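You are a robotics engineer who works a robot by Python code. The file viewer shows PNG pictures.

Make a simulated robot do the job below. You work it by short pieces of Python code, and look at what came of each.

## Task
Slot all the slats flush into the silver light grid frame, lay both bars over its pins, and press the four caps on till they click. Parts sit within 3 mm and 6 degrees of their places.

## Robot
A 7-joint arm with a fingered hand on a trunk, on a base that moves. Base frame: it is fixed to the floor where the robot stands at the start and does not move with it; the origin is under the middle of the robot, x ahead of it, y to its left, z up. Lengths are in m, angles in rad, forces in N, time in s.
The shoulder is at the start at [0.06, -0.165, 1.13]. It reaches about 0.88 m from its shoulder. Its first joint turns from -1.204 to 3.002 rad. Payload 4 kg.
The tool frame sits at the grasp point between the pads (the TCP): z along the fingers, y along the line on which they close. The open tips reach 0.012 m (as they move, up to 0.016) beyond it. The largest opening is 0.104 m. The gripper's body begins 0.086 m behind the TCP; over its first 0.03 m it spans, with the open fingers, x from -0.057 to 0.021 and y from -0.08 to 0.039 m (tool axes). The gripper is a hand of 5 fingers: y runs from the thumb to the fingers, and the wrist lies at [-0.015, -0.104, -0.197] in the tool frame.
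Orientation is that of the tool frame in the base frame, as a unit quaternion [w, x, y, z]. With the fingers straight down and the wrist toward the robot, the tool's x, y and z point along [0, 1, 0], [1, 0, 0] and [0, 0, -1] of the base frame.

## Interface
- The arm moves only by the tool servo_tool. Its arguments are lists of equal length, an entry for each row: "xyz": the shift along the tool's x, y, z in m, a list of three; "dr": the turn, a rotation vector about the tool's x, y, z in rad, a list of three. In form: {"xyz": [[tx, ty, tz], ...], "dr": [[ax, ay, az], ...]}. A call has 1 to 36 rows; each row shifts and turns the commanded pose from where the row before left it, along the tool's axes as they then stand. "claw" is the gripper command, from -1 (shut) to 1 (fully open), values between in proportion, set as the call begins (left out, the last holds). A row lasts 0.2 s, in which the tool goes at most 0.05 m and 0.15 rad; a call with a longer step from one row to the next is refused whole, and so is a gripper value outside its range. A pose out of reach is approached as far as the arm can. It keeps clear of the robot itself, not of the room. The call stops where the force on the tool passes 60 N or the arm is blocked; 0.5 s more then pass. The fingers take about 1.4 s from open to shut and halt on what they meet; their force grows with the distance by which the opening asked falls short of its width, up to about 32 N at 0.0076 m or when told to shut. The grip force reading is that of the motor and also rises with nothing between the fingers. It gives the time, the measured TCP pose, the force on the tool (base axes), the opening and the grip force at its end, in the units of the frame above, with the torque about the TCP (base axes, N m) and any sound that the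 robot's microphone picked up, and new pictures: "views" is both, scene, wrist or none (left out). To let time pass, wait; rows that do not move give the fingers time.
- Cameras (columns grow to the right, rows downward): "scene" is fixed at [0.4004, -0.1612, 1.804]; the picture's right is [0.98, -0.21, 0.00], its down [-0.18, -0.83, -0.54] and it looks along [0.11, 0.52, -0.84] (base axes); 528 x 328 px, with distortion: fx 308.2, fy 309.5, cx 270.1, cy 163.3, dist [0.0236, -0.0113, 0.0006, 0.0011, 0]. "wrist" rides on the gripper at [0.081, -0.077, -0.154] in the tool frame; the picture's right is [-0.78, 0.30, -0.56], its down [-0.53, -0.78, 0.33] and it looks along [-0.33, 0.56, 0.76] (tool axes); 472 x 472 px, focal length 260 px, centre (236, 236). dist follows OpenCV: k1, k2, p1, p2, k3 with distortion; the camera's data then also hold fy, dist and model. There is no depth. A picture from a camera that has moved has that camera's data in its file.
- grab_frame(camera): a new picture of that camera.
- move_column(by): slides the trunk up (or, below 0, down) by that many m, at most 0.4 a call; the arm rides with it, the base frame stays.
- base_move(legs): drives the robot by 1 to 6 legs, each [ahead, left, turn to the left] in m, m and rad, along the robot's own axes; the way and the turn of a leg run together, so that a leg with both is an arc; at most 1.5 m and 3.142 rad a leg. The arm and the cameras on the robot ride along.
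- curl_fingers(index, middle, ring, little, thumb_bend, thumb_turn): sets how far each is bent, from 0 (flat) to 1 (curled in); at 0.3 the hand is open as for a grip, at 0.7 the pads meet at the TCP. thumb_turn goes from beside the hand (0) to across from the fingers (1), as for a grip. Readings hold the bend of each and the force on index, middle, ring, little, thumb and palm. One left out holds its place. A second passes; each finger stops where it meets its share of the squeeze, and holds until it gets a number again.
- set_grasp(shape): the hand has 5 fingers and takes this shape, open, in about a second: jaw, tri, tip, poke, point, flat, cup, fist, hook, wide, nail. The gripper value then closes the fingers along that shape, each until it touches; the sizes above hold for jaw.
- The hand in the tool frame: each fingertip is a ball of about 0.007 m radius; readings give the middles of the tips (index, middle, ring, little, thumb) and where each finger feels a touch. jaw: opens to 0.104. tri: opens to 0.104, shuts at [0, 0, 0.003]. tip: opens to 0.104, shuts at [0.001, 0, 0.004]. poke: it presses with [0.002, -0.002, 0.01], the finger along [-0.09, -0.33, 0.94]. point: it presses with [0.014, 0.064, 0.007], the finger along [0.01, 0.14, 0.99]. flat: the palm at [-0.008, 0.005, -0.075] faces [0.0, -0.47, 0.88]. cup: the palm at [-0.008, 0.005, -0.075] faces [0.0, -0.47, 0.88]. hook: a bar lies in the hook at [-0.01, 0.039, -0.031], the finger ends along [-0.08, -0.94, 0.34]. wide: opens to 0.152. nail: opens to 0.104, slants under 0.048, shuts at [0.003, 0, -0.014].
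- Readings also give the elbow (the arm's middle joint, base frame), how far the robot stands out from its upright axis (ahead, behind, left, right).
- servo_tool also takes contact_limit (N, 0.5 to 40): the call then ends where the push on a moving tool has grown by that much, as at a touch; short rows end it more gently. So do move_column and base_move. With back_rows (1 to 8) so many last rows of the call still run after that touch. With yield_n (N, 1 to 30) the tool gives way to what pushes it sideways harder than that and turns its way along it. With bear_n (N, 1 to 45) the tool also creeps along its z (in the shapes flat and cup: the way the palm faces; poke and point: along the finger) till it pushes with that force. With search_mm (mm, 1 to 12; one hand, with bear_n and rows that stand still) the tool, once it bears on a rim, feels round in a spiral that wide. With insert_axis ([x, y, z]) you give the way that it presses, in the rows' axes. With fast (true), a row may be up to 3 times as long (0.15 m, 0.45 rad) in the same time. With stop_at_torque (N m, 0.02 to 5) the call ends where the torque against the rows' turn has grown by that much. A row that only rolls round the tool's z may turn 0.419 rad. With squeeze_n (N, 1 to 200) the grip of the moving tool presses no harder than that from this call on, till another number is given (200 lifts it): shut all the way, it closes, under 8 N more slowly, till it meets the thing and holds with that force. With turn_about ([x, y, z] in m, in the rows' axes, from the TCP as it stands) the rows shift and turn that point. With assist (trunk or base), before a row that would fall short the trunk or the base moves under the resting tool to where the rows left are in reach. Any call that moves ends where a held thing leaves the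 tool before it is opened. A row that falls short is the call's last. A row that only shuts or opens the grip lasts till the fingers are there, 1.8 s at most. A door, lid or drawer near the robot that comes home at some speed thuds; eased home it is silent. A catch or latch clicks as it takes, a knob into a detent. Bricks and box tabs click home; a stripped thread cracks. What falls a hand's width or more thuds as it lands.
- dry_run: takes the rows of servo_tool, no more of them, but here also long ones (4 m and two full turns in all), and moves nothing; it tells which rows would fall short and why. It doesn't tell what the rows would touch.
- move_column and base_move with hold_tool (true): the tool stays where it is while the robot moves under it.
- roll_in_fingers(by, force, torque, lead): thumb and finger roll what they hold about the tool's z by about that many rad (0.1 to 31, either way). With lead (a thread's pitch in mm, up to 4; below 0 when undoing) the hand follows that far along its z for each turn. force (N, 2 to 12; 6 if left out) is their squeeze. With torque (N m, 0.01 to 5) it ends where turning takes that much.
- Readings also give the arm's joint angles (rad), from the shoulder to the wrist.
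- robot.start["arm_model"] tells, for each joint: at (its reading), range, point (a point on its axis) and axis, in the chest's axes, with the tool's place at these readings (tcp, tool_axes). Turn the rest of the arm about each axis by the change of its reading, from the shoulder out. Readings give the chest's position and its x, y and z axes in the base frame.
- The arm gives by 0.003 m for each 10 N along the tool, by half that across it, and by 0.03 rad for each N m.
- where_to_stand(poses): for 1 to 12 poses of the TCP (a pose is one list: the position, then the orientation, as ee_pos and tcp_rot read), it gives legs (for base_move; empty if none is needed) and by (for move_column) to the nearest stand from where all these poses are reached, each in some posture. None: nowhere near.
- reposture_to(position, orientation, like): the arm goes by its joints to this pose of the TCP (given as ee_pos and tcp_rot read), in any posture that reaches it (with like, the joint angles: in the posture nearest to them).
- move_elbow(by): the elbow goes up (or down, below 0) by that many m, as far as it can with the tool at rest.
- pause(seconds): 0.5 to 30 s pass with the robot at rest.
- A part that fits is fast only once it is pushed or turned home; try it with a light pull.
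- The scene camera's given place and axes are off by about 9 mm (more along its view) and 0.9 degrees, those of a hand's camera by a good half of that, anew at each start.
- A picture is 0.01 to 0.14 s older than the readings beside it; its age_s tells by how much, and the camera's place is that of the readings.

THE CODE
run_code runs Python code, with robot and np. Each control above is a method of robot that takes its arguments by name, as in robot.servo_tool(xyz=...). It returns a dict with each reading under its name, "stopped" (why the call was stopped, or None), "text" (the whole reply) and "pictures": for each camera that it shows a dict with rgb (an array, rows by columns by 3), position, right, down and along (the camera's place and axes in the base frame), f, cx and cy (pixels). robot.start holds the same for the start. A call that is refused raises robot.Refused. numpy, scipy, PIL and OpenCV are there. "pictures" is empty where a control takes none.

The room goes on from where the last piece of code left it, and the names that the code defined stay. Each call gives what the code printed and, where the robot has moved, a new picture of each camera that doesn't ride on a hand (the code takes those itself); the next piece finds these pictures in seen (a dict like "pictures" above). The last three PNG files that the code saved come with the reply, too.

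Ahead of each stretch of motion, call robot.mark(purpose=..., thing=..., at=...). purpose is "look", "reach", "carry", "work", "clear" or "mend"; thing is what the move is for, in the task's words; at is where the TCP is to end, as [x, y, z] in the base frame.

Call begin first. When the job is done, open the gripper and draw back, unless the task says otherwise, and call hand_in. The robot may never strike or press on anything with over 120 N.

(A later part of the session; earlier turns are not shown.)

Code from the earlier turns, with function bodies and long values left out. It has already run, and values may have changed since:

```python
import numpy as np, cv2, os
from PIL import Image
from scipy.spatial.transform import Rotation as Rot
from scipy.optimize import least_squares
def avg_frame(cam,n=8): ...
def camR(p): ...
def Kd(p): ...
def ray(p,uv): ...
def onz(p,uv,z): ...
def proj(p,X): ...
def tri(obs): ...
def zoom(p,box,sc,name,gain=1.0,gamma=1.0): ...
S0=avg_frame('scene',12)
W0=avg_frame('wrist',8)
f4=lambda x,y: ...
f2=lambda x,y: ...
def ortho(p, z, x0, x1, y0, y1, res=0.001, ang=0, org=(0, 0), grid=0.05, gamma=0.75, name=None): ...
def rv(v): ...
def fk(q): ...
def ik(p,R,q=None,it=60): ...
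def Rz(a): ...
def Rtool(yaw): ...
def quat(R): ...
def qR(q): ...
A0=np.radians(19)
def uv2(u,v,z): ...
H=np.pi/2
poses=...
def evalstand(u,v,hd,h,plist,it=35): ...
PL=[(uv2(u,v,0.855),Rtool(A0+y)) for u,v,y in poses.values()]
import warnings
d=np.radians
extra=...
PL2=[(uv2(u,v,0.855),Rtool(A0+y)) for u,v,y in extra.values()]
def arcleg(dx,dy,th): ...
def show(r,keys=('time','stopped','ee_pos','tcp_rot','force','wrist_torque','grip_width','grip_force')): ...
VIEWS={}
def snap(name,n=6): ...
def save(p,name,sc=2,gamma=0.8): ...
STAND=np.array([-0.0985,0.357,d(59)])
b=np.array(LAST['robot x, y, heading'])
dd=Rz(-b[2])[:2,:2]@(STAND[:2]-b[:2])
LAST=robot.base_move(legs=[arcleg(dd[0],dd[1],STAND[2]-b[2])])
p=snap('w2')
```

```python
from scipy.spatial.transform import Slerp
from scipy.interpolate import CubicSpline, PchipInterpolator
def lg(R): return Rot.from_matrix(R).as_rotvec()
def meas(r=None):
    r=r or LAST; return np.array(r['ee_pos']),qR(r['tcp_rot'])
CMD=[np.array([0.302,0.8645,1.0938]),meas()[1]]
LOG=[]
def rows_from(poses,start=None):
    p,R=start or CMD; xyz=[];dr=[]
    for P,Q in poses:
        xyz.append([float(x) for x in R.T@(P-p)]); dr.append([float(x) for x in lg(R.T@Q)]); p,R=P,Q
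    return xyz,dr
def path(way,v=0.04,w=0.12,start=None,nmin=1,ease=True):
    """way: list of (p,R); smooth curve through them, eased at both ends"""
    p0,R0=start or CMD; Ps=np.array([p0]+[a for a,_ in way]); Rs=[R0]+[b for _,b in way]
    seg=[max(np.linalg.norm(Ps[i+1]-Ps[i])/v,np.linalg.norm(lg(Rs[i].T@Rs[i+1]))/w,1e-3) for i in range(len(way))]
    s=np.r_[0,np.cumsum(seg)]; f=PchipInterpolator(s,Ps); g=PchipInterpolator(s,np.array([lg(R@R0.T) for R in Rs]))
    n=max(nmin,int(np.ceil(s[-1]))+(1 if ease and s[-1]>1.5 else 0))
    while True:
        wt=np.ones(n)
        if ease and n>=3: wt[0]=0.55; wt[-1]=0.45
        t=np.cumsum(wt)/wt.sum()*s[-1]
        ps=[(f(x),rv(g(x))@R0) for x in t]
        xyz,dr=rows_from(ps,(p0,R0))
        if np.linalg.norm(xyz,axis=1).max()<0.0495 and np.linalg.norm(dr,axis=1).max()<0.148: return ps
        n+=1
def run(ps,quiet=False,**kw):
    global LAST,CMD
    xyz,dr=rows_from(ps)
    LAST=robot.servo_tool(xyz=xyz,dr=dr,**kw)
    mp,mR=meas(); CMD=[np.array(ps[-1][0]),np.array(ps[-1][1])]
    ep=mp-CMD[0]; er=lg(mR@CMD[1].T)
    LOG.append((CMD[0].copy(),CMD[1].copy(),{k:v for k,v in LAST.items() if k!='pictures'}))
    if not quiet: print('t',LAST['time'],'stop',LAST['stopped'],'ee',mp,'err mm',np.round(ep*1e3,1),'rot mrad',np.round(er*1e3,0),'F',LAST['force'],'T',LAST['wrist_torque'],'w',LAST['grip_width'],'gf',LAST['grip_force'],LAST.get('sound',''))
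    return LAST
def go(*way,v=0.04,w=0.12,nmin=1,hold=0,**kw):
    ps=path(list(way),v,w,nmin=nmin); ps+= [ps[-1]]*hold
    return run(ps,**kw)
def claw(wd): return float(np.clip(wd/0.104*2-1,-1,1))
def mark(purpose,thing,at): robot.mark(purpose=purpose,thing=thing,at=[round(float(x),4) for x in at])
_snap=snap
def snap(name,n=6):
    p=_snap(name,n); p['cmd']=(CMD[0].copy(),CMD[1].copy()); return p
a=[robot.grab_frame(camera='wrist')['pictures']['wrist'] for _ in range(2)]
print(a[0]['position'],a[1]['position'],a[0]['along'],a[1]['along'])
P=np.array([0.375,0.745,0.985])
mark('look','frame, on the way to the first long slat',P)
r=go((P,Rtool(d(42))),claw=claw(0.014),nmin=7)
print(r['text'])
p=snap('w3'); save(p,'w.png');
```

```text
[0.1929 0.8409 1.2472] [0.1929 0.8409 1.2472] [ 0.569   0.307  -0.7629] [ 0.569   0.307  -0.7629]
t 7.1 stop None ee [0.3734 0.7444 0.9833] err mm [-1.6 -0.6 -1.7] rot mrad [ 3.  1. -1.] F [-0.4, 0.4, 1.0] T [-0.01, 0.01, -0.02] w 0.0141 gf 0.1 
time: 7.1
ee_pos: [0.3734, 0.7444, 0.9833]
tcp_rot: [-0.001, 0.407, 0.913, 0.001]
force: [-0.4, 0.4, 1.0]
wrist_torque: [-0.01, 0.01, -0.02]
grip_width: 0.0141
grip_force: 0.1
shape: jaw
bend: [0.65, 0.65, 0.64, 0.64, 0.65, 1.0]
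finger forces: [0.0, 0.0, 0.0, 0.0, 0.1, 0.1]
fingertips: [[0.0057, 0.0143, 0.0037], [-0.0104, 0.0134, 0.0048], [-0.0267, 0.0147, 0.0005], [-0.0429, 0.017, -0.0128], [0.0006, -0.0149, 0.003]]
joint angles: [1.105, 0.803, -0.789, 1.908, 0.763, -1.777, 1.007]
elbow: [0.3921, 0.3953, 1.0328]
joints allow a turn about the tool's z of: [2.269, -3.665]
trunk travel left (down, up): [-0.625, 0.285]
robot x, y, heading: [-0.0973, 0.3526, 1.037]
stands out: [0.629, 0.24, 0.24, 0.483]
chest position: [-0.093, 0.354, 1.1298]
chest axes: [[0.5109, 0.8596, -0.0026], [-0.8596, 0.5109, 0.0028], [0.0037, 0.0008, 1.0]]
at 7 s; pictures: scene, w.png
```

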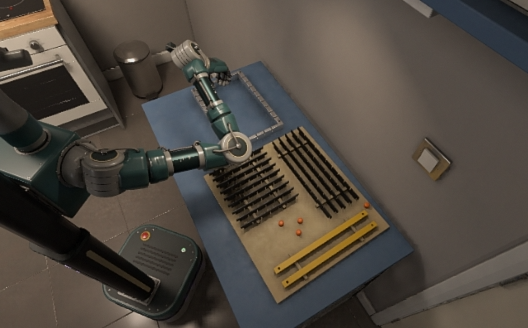

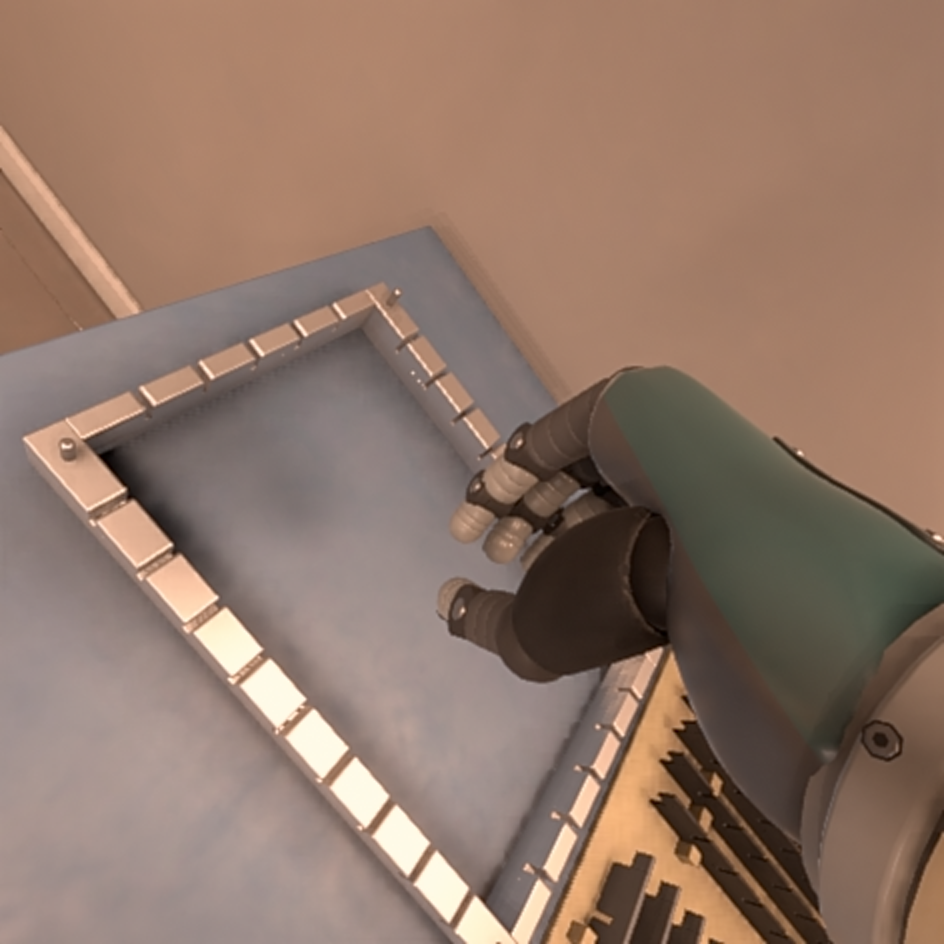

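```python
V=VIEWS
print(tri([(V['w3'],f2(24,438)),(V['w2'],f2(228,620))]))
print(tri([(V['w3'],f2(385,283)),(V['w2'],f2(481,511))]))
print(tri([(V['w1'],f2(224,379)),(V['w2'],f2(647,873))]))
print(tri([(V['w3'],f2(432,226)),(S0,f4(524,84))]))
print(tri([(V['w1'],f2(301,374)),(V['w2'],f2(671,847))]))
zoom(V['w3'],(0,130,260,330),5,'a.png',gamma=0.8);
zoom(V['w3'],(200,310,430,472),5,'b.png',gamma=0.7);
zoom(V['w3'],(200,180,350,350),6,'c.png',gamma=0.6);
```

```text
(array([0.2651, 0.879 , 0.842 ]), [array([ 1. , -0.6]), array([-0.6,  0.4])])
(array([0.4952, 0.962 , 0.8462]), [array([ 0.1, -0. ]), array([-0.1,  0. ])])
(array([0.6189, 0.6173, 0.8477]), [array([ 0.6, -1. ]), array([-0.8,  0.7])])
(array([0.6118, 1.0568, 0.7993]), [array([-0.7,  2.2]), array([ 0.1, -0.9])])
(array([0.6956, 0.6105, 0.8184]), [array([ 0.1, -0.1]), array([-0.1,  0.1])])
at 7 s; pictures: a.png, b.png, c.png
```

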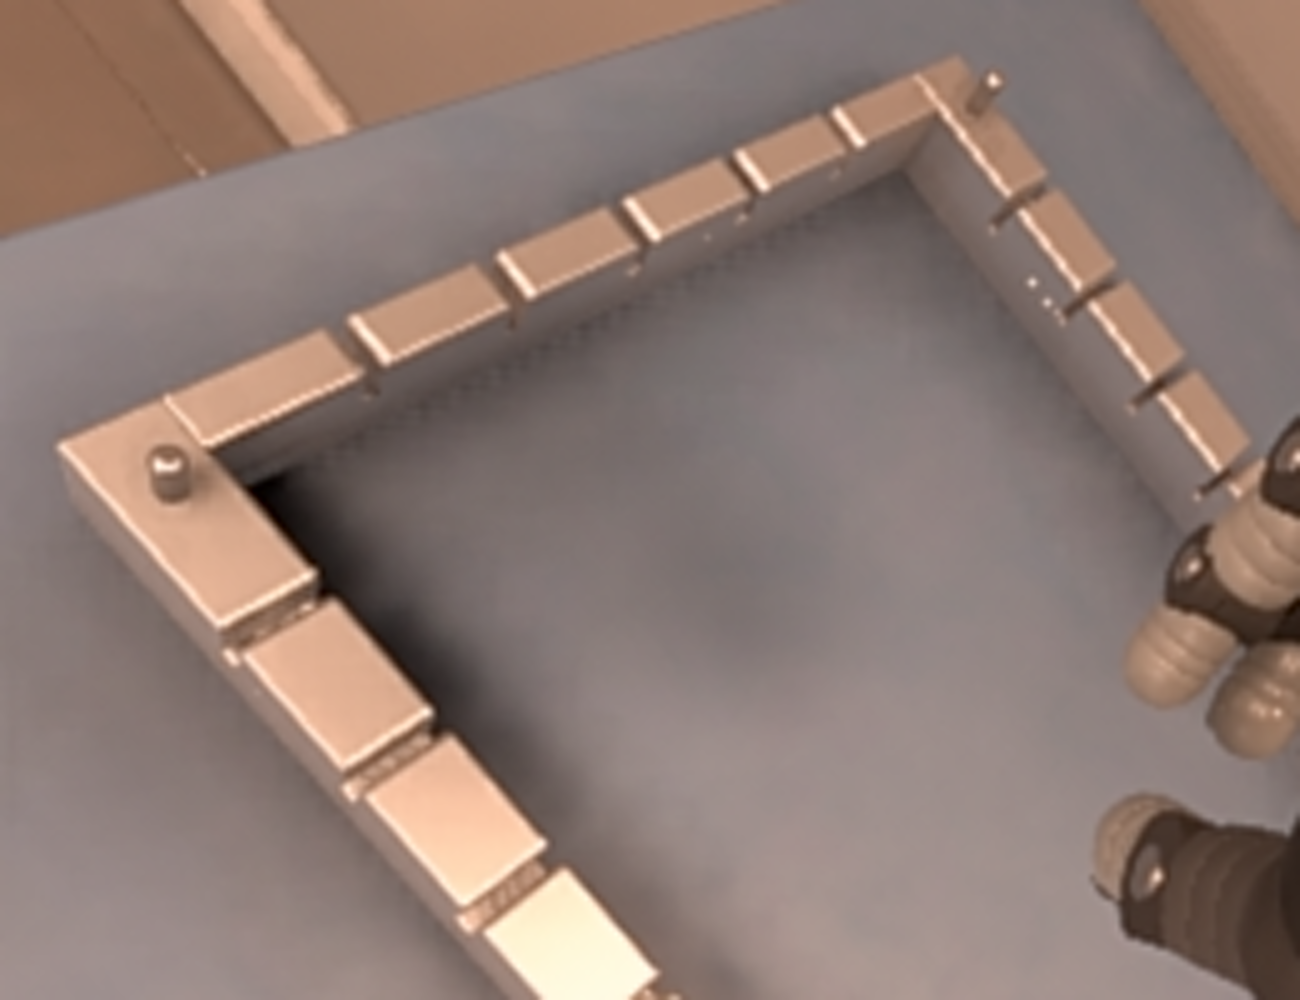

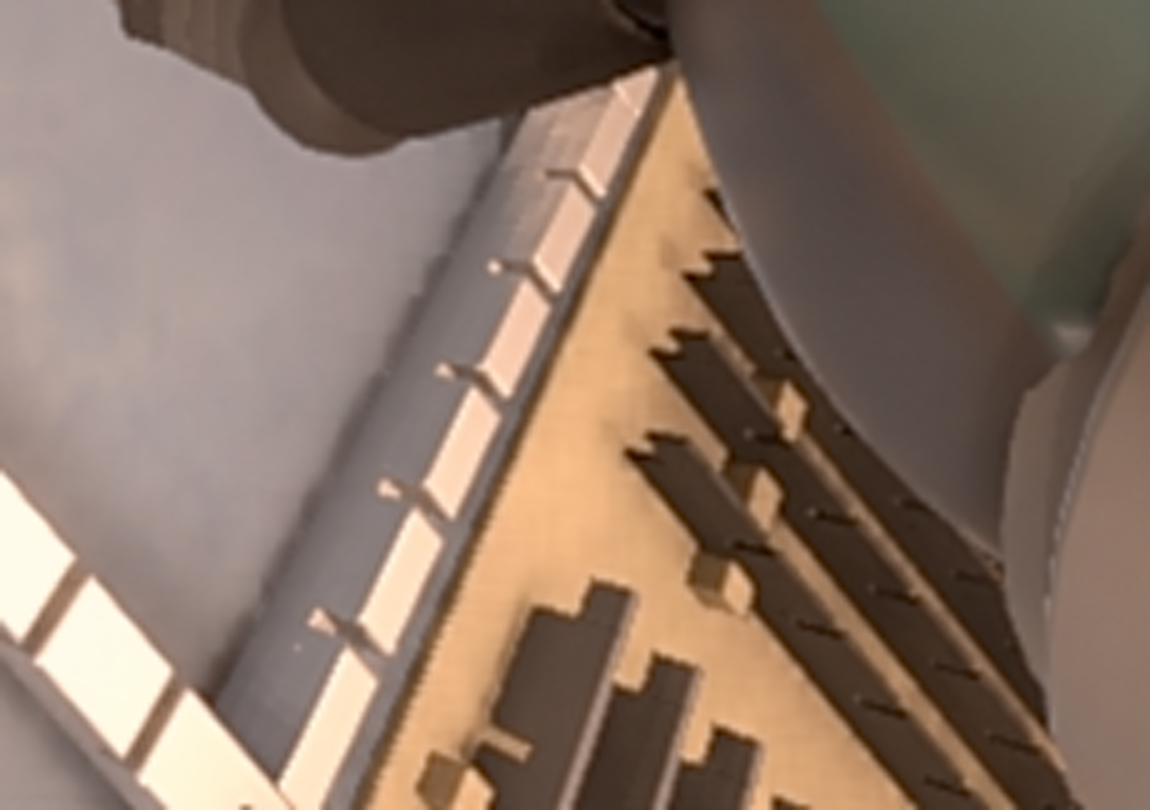

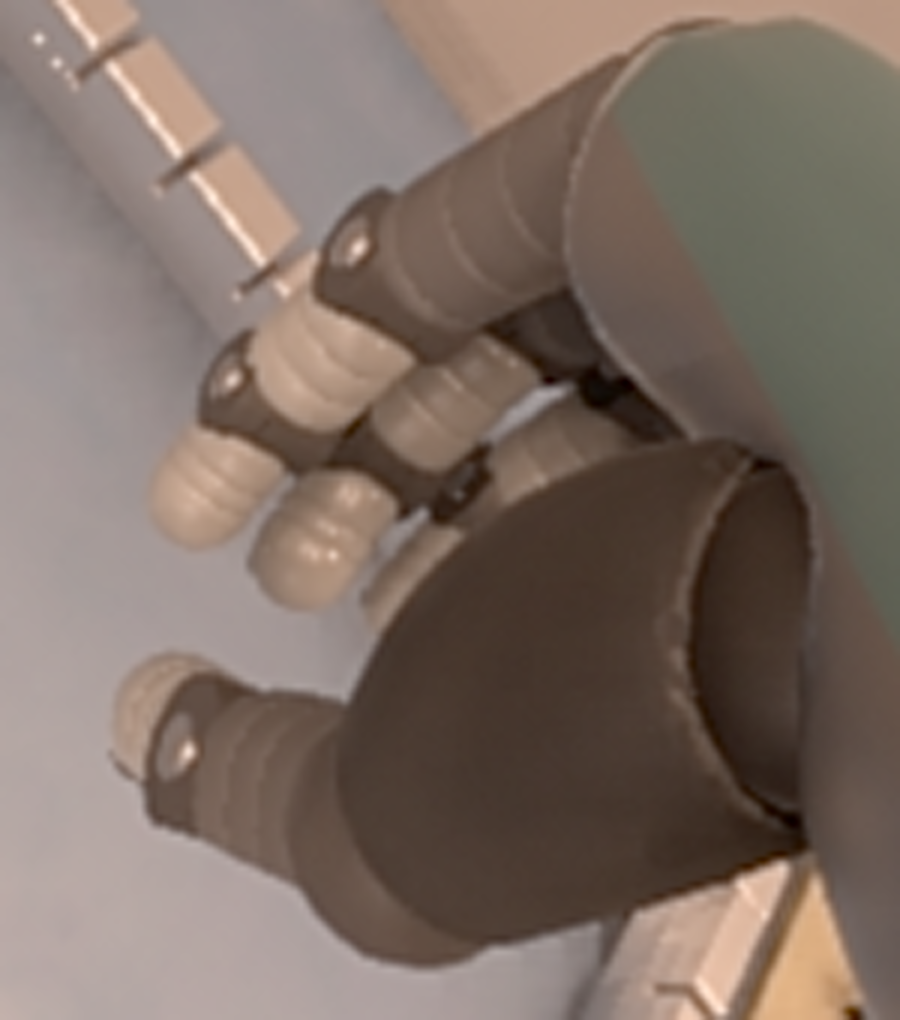

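```python
P=np.array([0.50,0.585,0.93])
mark('look','frame and racks, on the way to the first long slat',P)
r=go((P,Rtool(d(20))))
p=snap('w4'); save(p,'w.png'); print(r['joint angles'],r['elbow'])
```

```text
t 9.0 stop None ee [0.4984 0.5849 0.9297] err mm [-1.6 -0.1 -0.3] rot mrad [-1.  8. -1.] F [-0.3, 0.6, 0.6] T [0.01, 0.01, 0.0] w 0.0142 gf 0.0 
[0.754, 1.311, -0.635, 1.997, 0.843, -1.552, 1.21] [0.395, 0.2196, 1.0668]
at 9 s; pictures: scene, w.png
```

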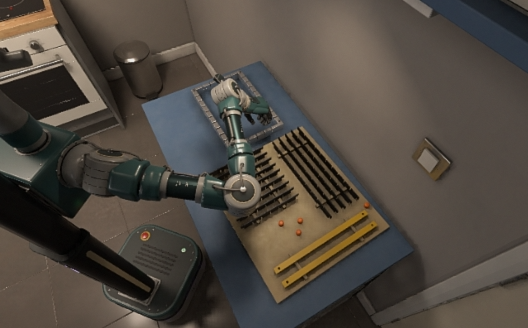

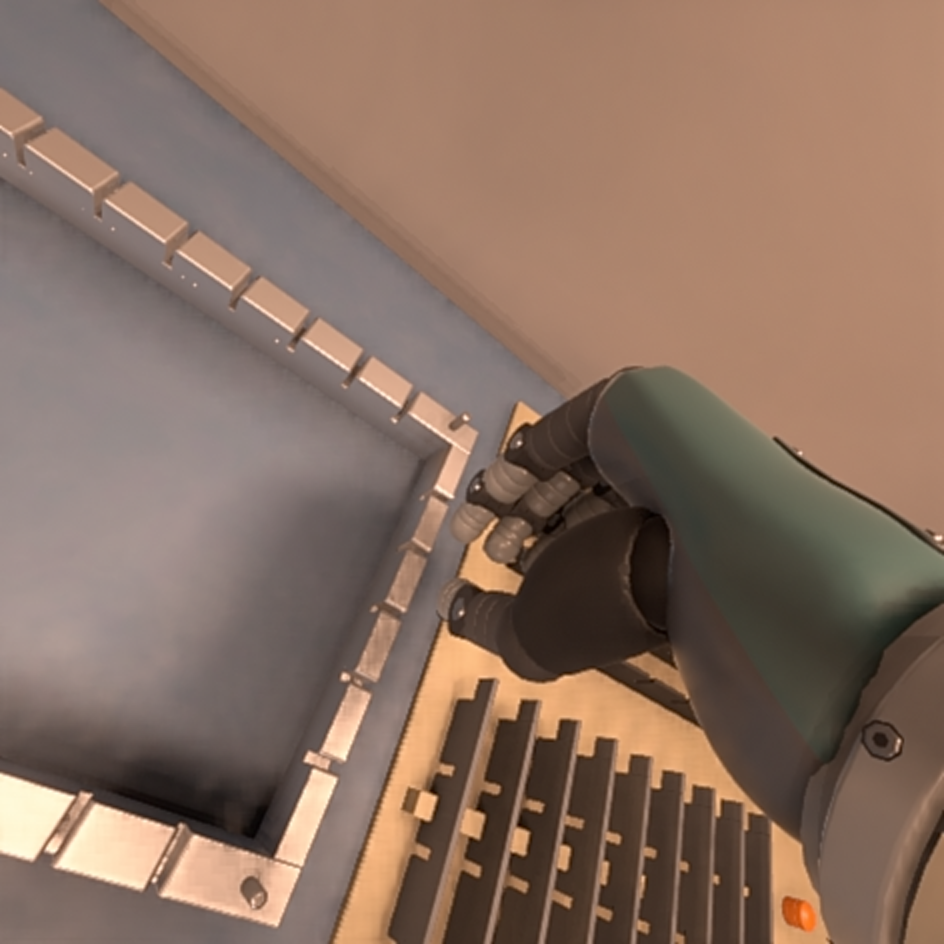

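```python
ims=[ortho(V[k],0.845,-0.135,0.135,-0.2,0.2,res=0.0005,ang=d(19.8),org=(0.442,0.748),grid=0.05,gamma=0.9) for k in('w1','w2','w3','w4')]
Image.fromarray(np.vstack([np.hstack(ims[:2]),np.hstack(ims[2:])])).save('a.png')
zoom(V['w4'],(0,300,220,472),6,'b.png',gamma=0.8);
zoom(V['w4'],(0,30,250,280),5,'c.png',gamma=0.8);
```

```text
at 9 s; pictures: a.png, b.png, c.png
```

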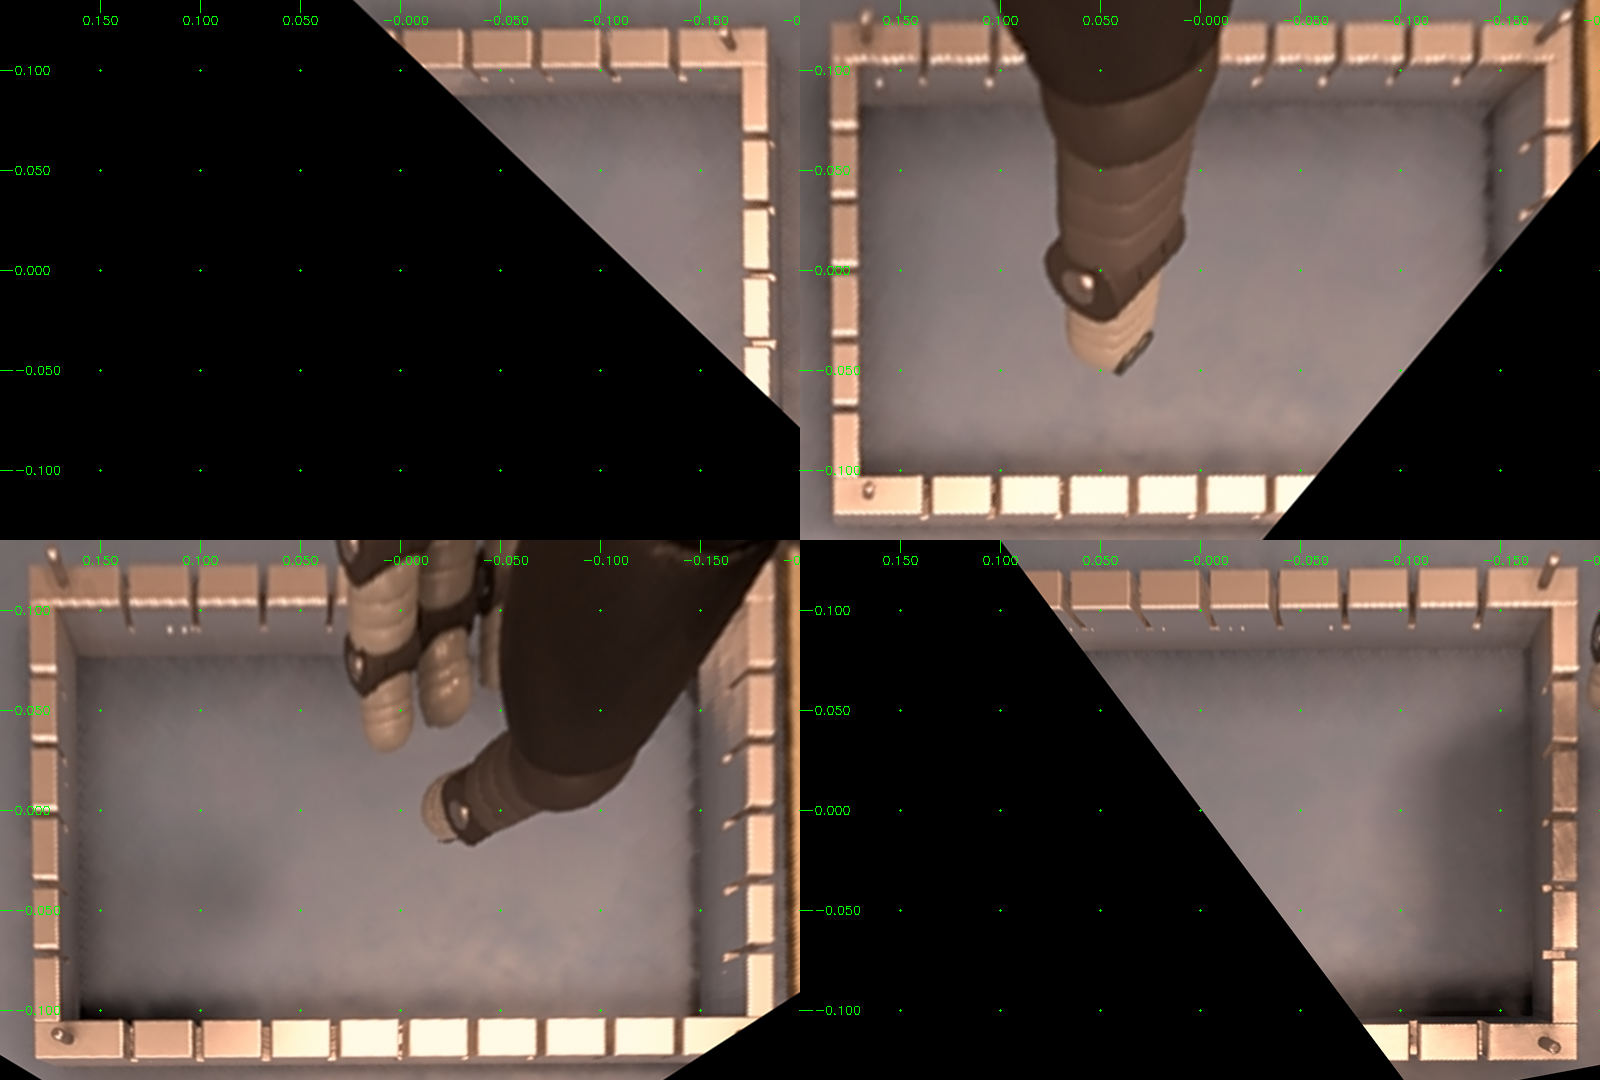

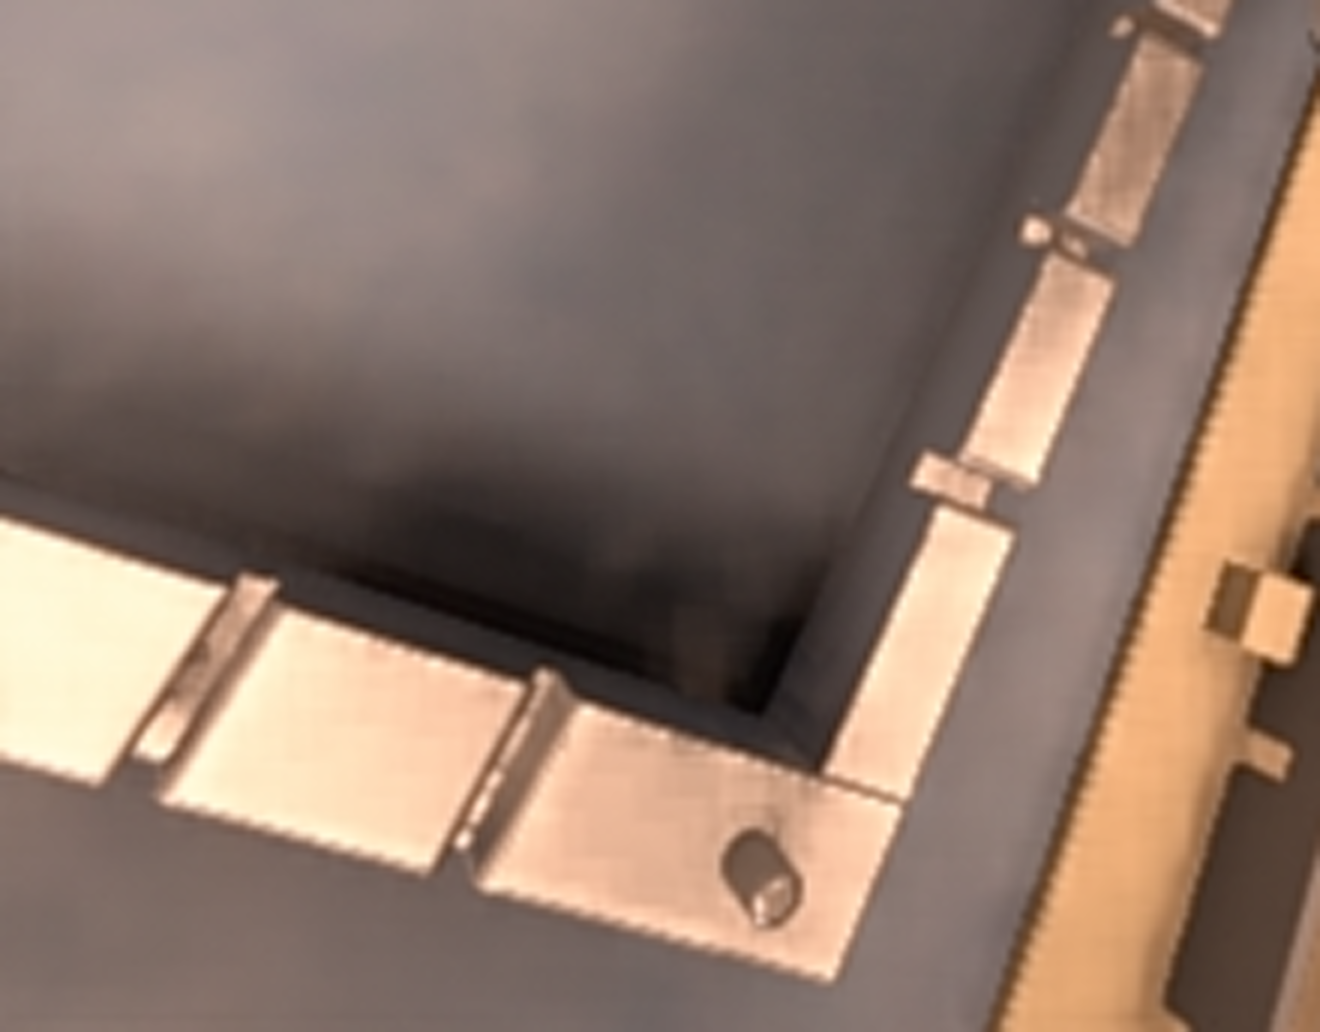

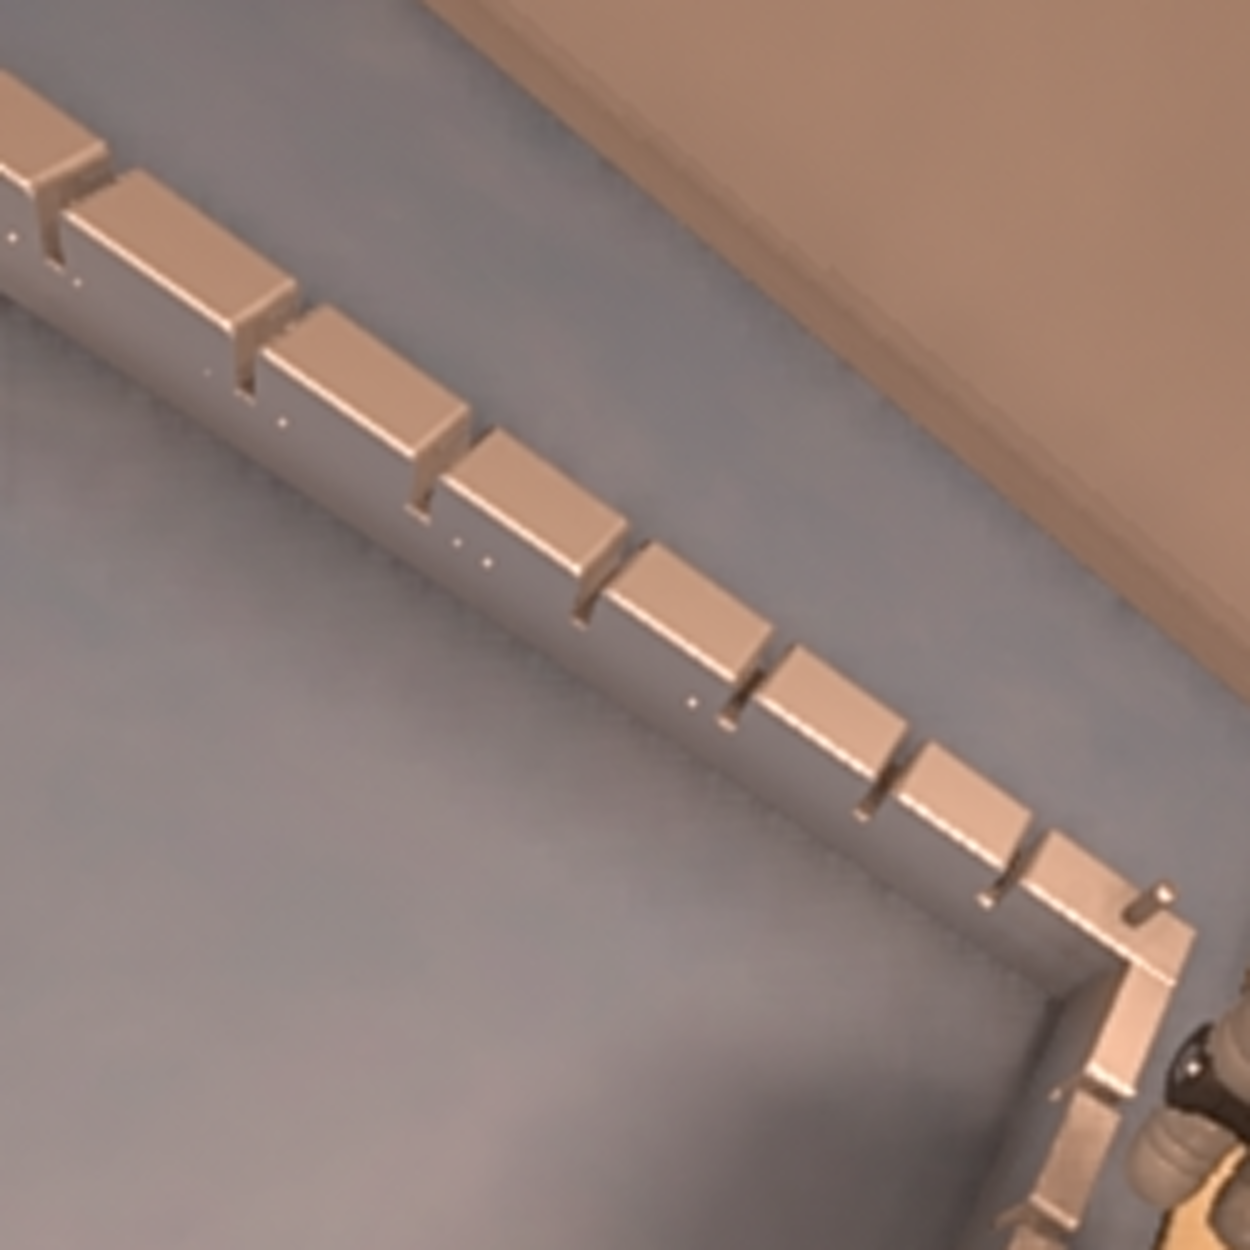

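```python
def chest(r):
    C=np.array(r['chest axes']).T; return np.array(r['chest position']),Rot.from_matrix(C).as_matrix()
Ms=[]
for k,p in V.items():
    tp,tR=meas(p['r']); Rc=Rot.from_matrix(camR(p)).as_matrix()
    M=tR.T@Rc; Ms.append(M)
    cp,cR=chest(p['r']); t,R,_,_=fk(np.array(p['r']['joint angles']))
    print(k,tR.T@(p['position']-tp),lg(M@Ms[0].T)*1e3,'fk-ee',(cp+cR@t-tp)*1e3,lg(cR@R@tR.T)*1e3)
print(Rot.from_matrix(Ms).mean().as_matrix().T)
```

```text
w0 [ 0.0788 -0.079  -0.1541] [0. 0. 0.] fk-ee [-3.9828  1.5199  3.8994] [-2.9683 -5.949   0.0343]
w1 [ 0.0815 -0.0761 -0.1516] [ 2.2507  1.2692 -3.342 ] fk-ee [-4.0049  0.8115  1.1648] [-0.8468 -2.93    1.6166]
w2 [ 0.0817 -0.0761 -0.1536] [ 3.6998  3.9922 -1.9496] fk-ee [-2.8806 -0.84    2.0771] [ 0.6363 -0.8727  0.3271]
w3 [ 0.0819 -0.076  -0.1533] [ 3.3931  3.6391 -5.0383] fk-ee [-2.6688 -0.1506  2.439 ] [ 2.4377 -2.8294  2.1584]
w4 [ 0.0817 -0.078  -0.1534] [-0.2473  1.0674 -2.2237] fk-ee [-3.5623 -1.3394  2.9081] [ 4.9693 -5.4466  1.1275]
[[-0.7755  0.2973 -0.5569]
 [-0.5362 -0.7759  0.3323]
 [-0.3333  0.5563  0.7612]]
at 9 s; pictures: none, as the robot has not moved
```

```python
from scipy.ndimage import map_coordinates, gaussian_filter
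Mn=Rot.from_matrix(Ms).mean().as_matrix(); tn=np.array([0.081,-0.077,-0.154]); FW=260.1
def toolprior(p):
    tp,tR=meas(p['r']); Rc=Rot.from_matrix(camR(p)).as_matrix()
    R2=Rc@Mn.T; R=rv(0.5*lg(R2@tR.T))@tR
    return 0.5*(tp+p['position']-R@tn),R
HE=np.zeros(6)
def cam_of(tp,tR,he=None):
    he=HE if he is None else he
    return tp+tR@(tn+he[:3]), tR@rv(he[3:])@Mn
def pj(c,X):
    C=(np.asarray(X,float).reshape(-1,3)-c[0])@c[1]; return 236+FW*C[:,:2]/np.maximum(C[:,2:],1e-3)
def asp(p,c):
    q=dict(p); q['position']=c[0]; q['right'],q['down'],q['along']=c[1].T; return q
def mk(poly):
    m=np.zeros((472,472),np.uint8); cv2.fillPoly(m,[np.array(poly,np.int32)//2],1); return cv2.dilate(m,np.ones((7,7),np.uint8))>0
MASK_N=mk([(445,520),(470,475),(510,425),(600,370),(670,360),(800,440),(944,520),(944,944),(815,944),(795,845),(690,720),(665,648),(545,685),(500,660),(445,635),(432,590),(460,570)])
MASK_O=mk([(480,420),(540,390),(600,370),(670,360),(800,440),(944,520),(944,944),(815,944),(795,845),(690,720),(665,655),(550,705),(475,745),(410,768),(385,750),(390,710),(500,620),(540,550),(590,515),(520,480)])
for k in V: V[k]['mask']=MASK_O if k in('w0','w1','w2') else MASK_N
FP=dict(x=0.442,y=0.748,z=0.845,yaw=d(19.8),px=0.0345,py=0.0345,ax=0.1035,ay=0.1725,bx=0.1215,by=0.1845,sw=0.0025)
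def fT(F): return np.array([F['x'],F['y'],F['z']]),Rz(F['yaw'])
def frame_segs(F):
    """segments (a,b,outward normal) in frame coordinates; bright inside"""
    S=[];sw=F['sw'];m=0.002
    ys=[-F['by']]+[y for i in range(-4,5) for y in(i*F['py']-sw,i*F['py']+sw)]+[F['by']]
    xs=[-F['ax']]+[x for i in range(-2,3) for x in(i*F['px']-sw,i*F['px']+sw)]+[F['ax']]
    for s in(-1,1):
        for j in range(10):
            y0,y1=ys[2*j],ys[2*j+1]
            S.append(((s*F['bx'],y0+m,0),(s*F['bx'],y1-m,0),(s,0,0)))
            S.append(((s*F['ax'],max(y0,-F['ay'])+m,0),(s*F['ax'],min(y1,F['ay'])-m,0),(-s,0,0)))
            S.append(((s*(F['ax']+m),y0,0),(s*(F['bx']-m),y0,0),(0,-1,0)))
            S.append(((s*(F['ax']+m),y1,0),(s*(F['bx']-m),y1,0),(0,1,0)))
        for j in range(6):
            x0,x1=xs[2*j],xs[2*j+1]
            S.append(((x0+m,s*F['by'],0),(x1-m,s*F['by'],0),(0,s,0)))
            S.append(((x0+m,s*F['ay'],0),(x1-m,s*F['ay'],0),(0,-s,0)))
            if j>0:S.append(((x0,s*(F['ay']+m),0),(x0,s*(F['by']-m),0),(-1,0,0)))
            if j<5:S.append(((x1,s*(F['ay']+m),0),(x1,s*(F['by']-m),0),(1,0,0)))
    return np.array(S,float)
def toW(T,S):
    o,R=T; W=S@R.T; W[:,:2]+=o; return W
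def gray(p):
    if 'g' not in p: p['g']=(p['rgb']@np.array([0.6,0.35,0.05]))
    return p['g']
def find_edges(p,c,W,rng=3.0,step=3.0,thr=6,pol=1,g=None,mask=None):
    """returns seg index, t, image point; pol=1: brighter inside (opposite the normal)"""
    g=gray(p) if g is None else g; mask=p['mask'] if mask is None else mask; out=[]
    offs=np.arange(-rng-1,rng+1.01,0.25)
    for i,(a,b,n) in enumerate(W):
        if min((a-c[0])@c[1][:,2],(b-c[0])@c[1][:,2])<0.03: continue
        A,B,N=pj(c,[a,b,(a+b)/2+n*0.001]); L=np.linalg.norm(B-A)
        if L<2: continue
        tv=(B-A)/L; nv=np.array([-tv[1],tv[0]]); 
        if (N-A)@nv<0: nv=-nv
        k=max(1,int(L/step))
        if k>400: continue
        ts=(np.arange(k)+.5)/k; Q=pj(c,a+ts[:,None]*(b-a))
        ok=(Q.min(1)>rng+2)&(Q.max(1)<469-rng)
        for t,q in zip(ts[ok],Q[ok]):
            if mask[int(q[1]),int(q[0])]: continue
            pts=q+offs[:,None,None]*nv+np.array([-1,0,1])[None,:,None]*tv
            v=map_coordinates(g,[pts[...,1]-0.0,pts[...,0]-0.0],order=1).mean(1)
            gr=(v[:-8]-v[8:])/2
            gr=np.abs(gr) if pol==0 else gr*pol
            j=gr.argmax()
            if gr[j]<thr or j==0 or j==len(gr)-1: continue
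            lo,hi=max(0,j-3),min(len(gr),j+4); wv=np.clip(gr[lo:hi]-0.6*gr[j],0,None)
            o=(wv*offs[4:-4][lo:hi]).sum()/wv.sum()
            out.append((i,t,*(q+o*nv)))
    return np.array(out).reshape(-1,4)
def eres(c,W,E):
    if len(E)==0: return np.zeros(0)
    i=E[:,0].astype(int); A=pj(c,W[i,0]);B=pj(c,W[i,1]); t=B-A; t/=np.linalg.norm(t,axis=1,keepdims=True)
    return (E[:,2]-A[:,0])*-t[:,1]+(E[:,3]-A[:,1])*t[:,0]
def rob(r,s=0.4): return np.sign(r)*s*np.sqrt(np.log1p((r/s)**2))
def overlay(p,c,Ws,name,box=(0,0,472,472),sc=3,E=None,gamma=0.75,pts=None):
    im=zoom(p,box,sc,name,gamma=gamma).copy(); o=np.array(box[:2])
    cv=lambda q:tuple(np.round(((np.clip(q,-2000,2000)-o+.5)*sc-.5)*16).astype(int).tolist())
    for W in Ws:
        for s in W:
            if min((s[0]-c[0])@c[1][:,2],(s[1]-c[0])@c[1][:,2])<0.03: continue
            A,B=pj(c,s[:2]); cv2.line(im,cv(A),cv(B),(0,255,0),1,cv2.LINE_AA,4)
    if E is not None:
        for e in E: cv2.circle(im,cv(e[2:]),16,(0,80,255),-1,cv2.LINE_AA,4)
    if pts is not None:
        for q in pj(c,pts): cv2.circle(im,cv(q),48,(255,0,255),1,cv2.LINE_AA,4)
    Image.fromarray(im).save(name)
for k,p in V.items(): p['prior']=toolprior(p); p['dp']=np.zeros(6)
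def tool_of(p,dp=None):
    dp=p['dp'] if dp is None else dp; return p['prior'][0]+dp[:3],rv(dp[3:])@p['prior'][1]
def camv(p): return cam_of(*tool_of(p))
def BA(keys,fk_=('x','y','z','yaw','px','py','ax','ay','bx','by','sw'),rngs=(5,3,1.5,1.5),extra=None):
    global HE
    for rng in rngs:
        W=toW(fT(FP),frame_segs(FP)); Es={k:find_edges(V[k],camv(V[k]),W,rng) for k in keys}
        x0=np.r_[[FP[n] for n in fk_],HE,np.concatenate([V[k]['dp'] for k in keys])]; nf=len(fk_)
        def f(x):
            F=dict(FP);F.update(zip(fk_,x[:nf])); he=x[nf:nf+6]; W=toW(fT(F),frame_segs(F)); r=[he[:3]/0.004,he[3:]/0.007]
            for j,k in enumerate(keys):
                dp=x[nf+6+6*j:nf+12+6*j]; c=cam_of(*tool_of(V[k],dp),he)
                r+=[dp[:3]/0.0005,dp[3:]/0.0014,rob(eres(c,W,Es[k]),rng/4)/0.6]
            if extra: r.append(extra(F,he))
            return np.concatenate(r)
        s=least_squares(f,x0,x_scale=1e-3); x=s.x
        FP.update(zip(fk_,x[:nf])); HE=x[nf:nf+6]
        for j,k in enumerate(keys): V[k]['dp']=x[nf+6+6*j:nf+12+6*j]
    sd=np.sqrt(np.diag(np.linalg.inv(s.jac.T@s.jac)))
    print({n:round(FP[n]*1e3,2) for n in FP},'yaw',np.degrees(FP['yaw'])); print('sd',sd[:nf]*1e3); print('HE',HE*1e3,'sd',sd[nf:nf+6]*1e3)
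    W=toW(fT(FP),frame_segs(FP))
    for k in keys: r=eres(camv(V[k]),W,Es[k]); print(k,len(r),'mad %.2f'%np.median(abs(r)),np.round(V[k]['dp']*1e3,1))
    return Es
Es=BA(['w1','w2','w3','w4'])
W=toW(fT(FP),frame_segs(FP))
overlay(V['w4'],camv(V['w4']),[W],'a.png',E=Es['w4']); overlay(V['w3'],camv(V['w3']),[W],'b.png',E=Es['w3'],pts=tool_of(V['w3'])[0]+np.array(V['w3']['r']['fingertips'])@tool_of(V['w3'])[1].T)
```

```text
{'x': np.float64(432.86), 'y': np.float64(741.82), 'z': np.float64(848.67), 'yaw': np.float64(345.41), 'px': np.float64(34.03), 'py': np.float64(33.94), 'ax': np.float64(101.65), 'ay': np.float64(169.96), 'bx': np.float64(119.94), 'by': np.float64(181.98), 'sw': np.float64(2.68)} yaw 19.790628399243328
sd [1.8259 1.878  4.0661 2.6941 0.116  0.0828 0.2562 0.4003 0.2962 0.4254 0.0465]
HE [ 1.2092 -3.1257 -0.0284 12.6341  3.4609  4.3485] sd [1.7252 1.5687 3.9972 1.3316 1.0071 2.7015]
w1 155 mad 0.14 [ 0.1 -0.3  0.  -0.4 -0.2  1.1]
w2 277 mad 0.12 [-0.2  0.  -0.4  1.   0.9 -0.6]
w3 480 mad 0.13 [ 0.3 -0.1  0.1  0.5 -0.2 -1.2]
w4 413 mad 0.22 [-0.2  0.4  0.3 -1.4  0.9  0.6]
at 9 s; pictures: a.png, b.png
```

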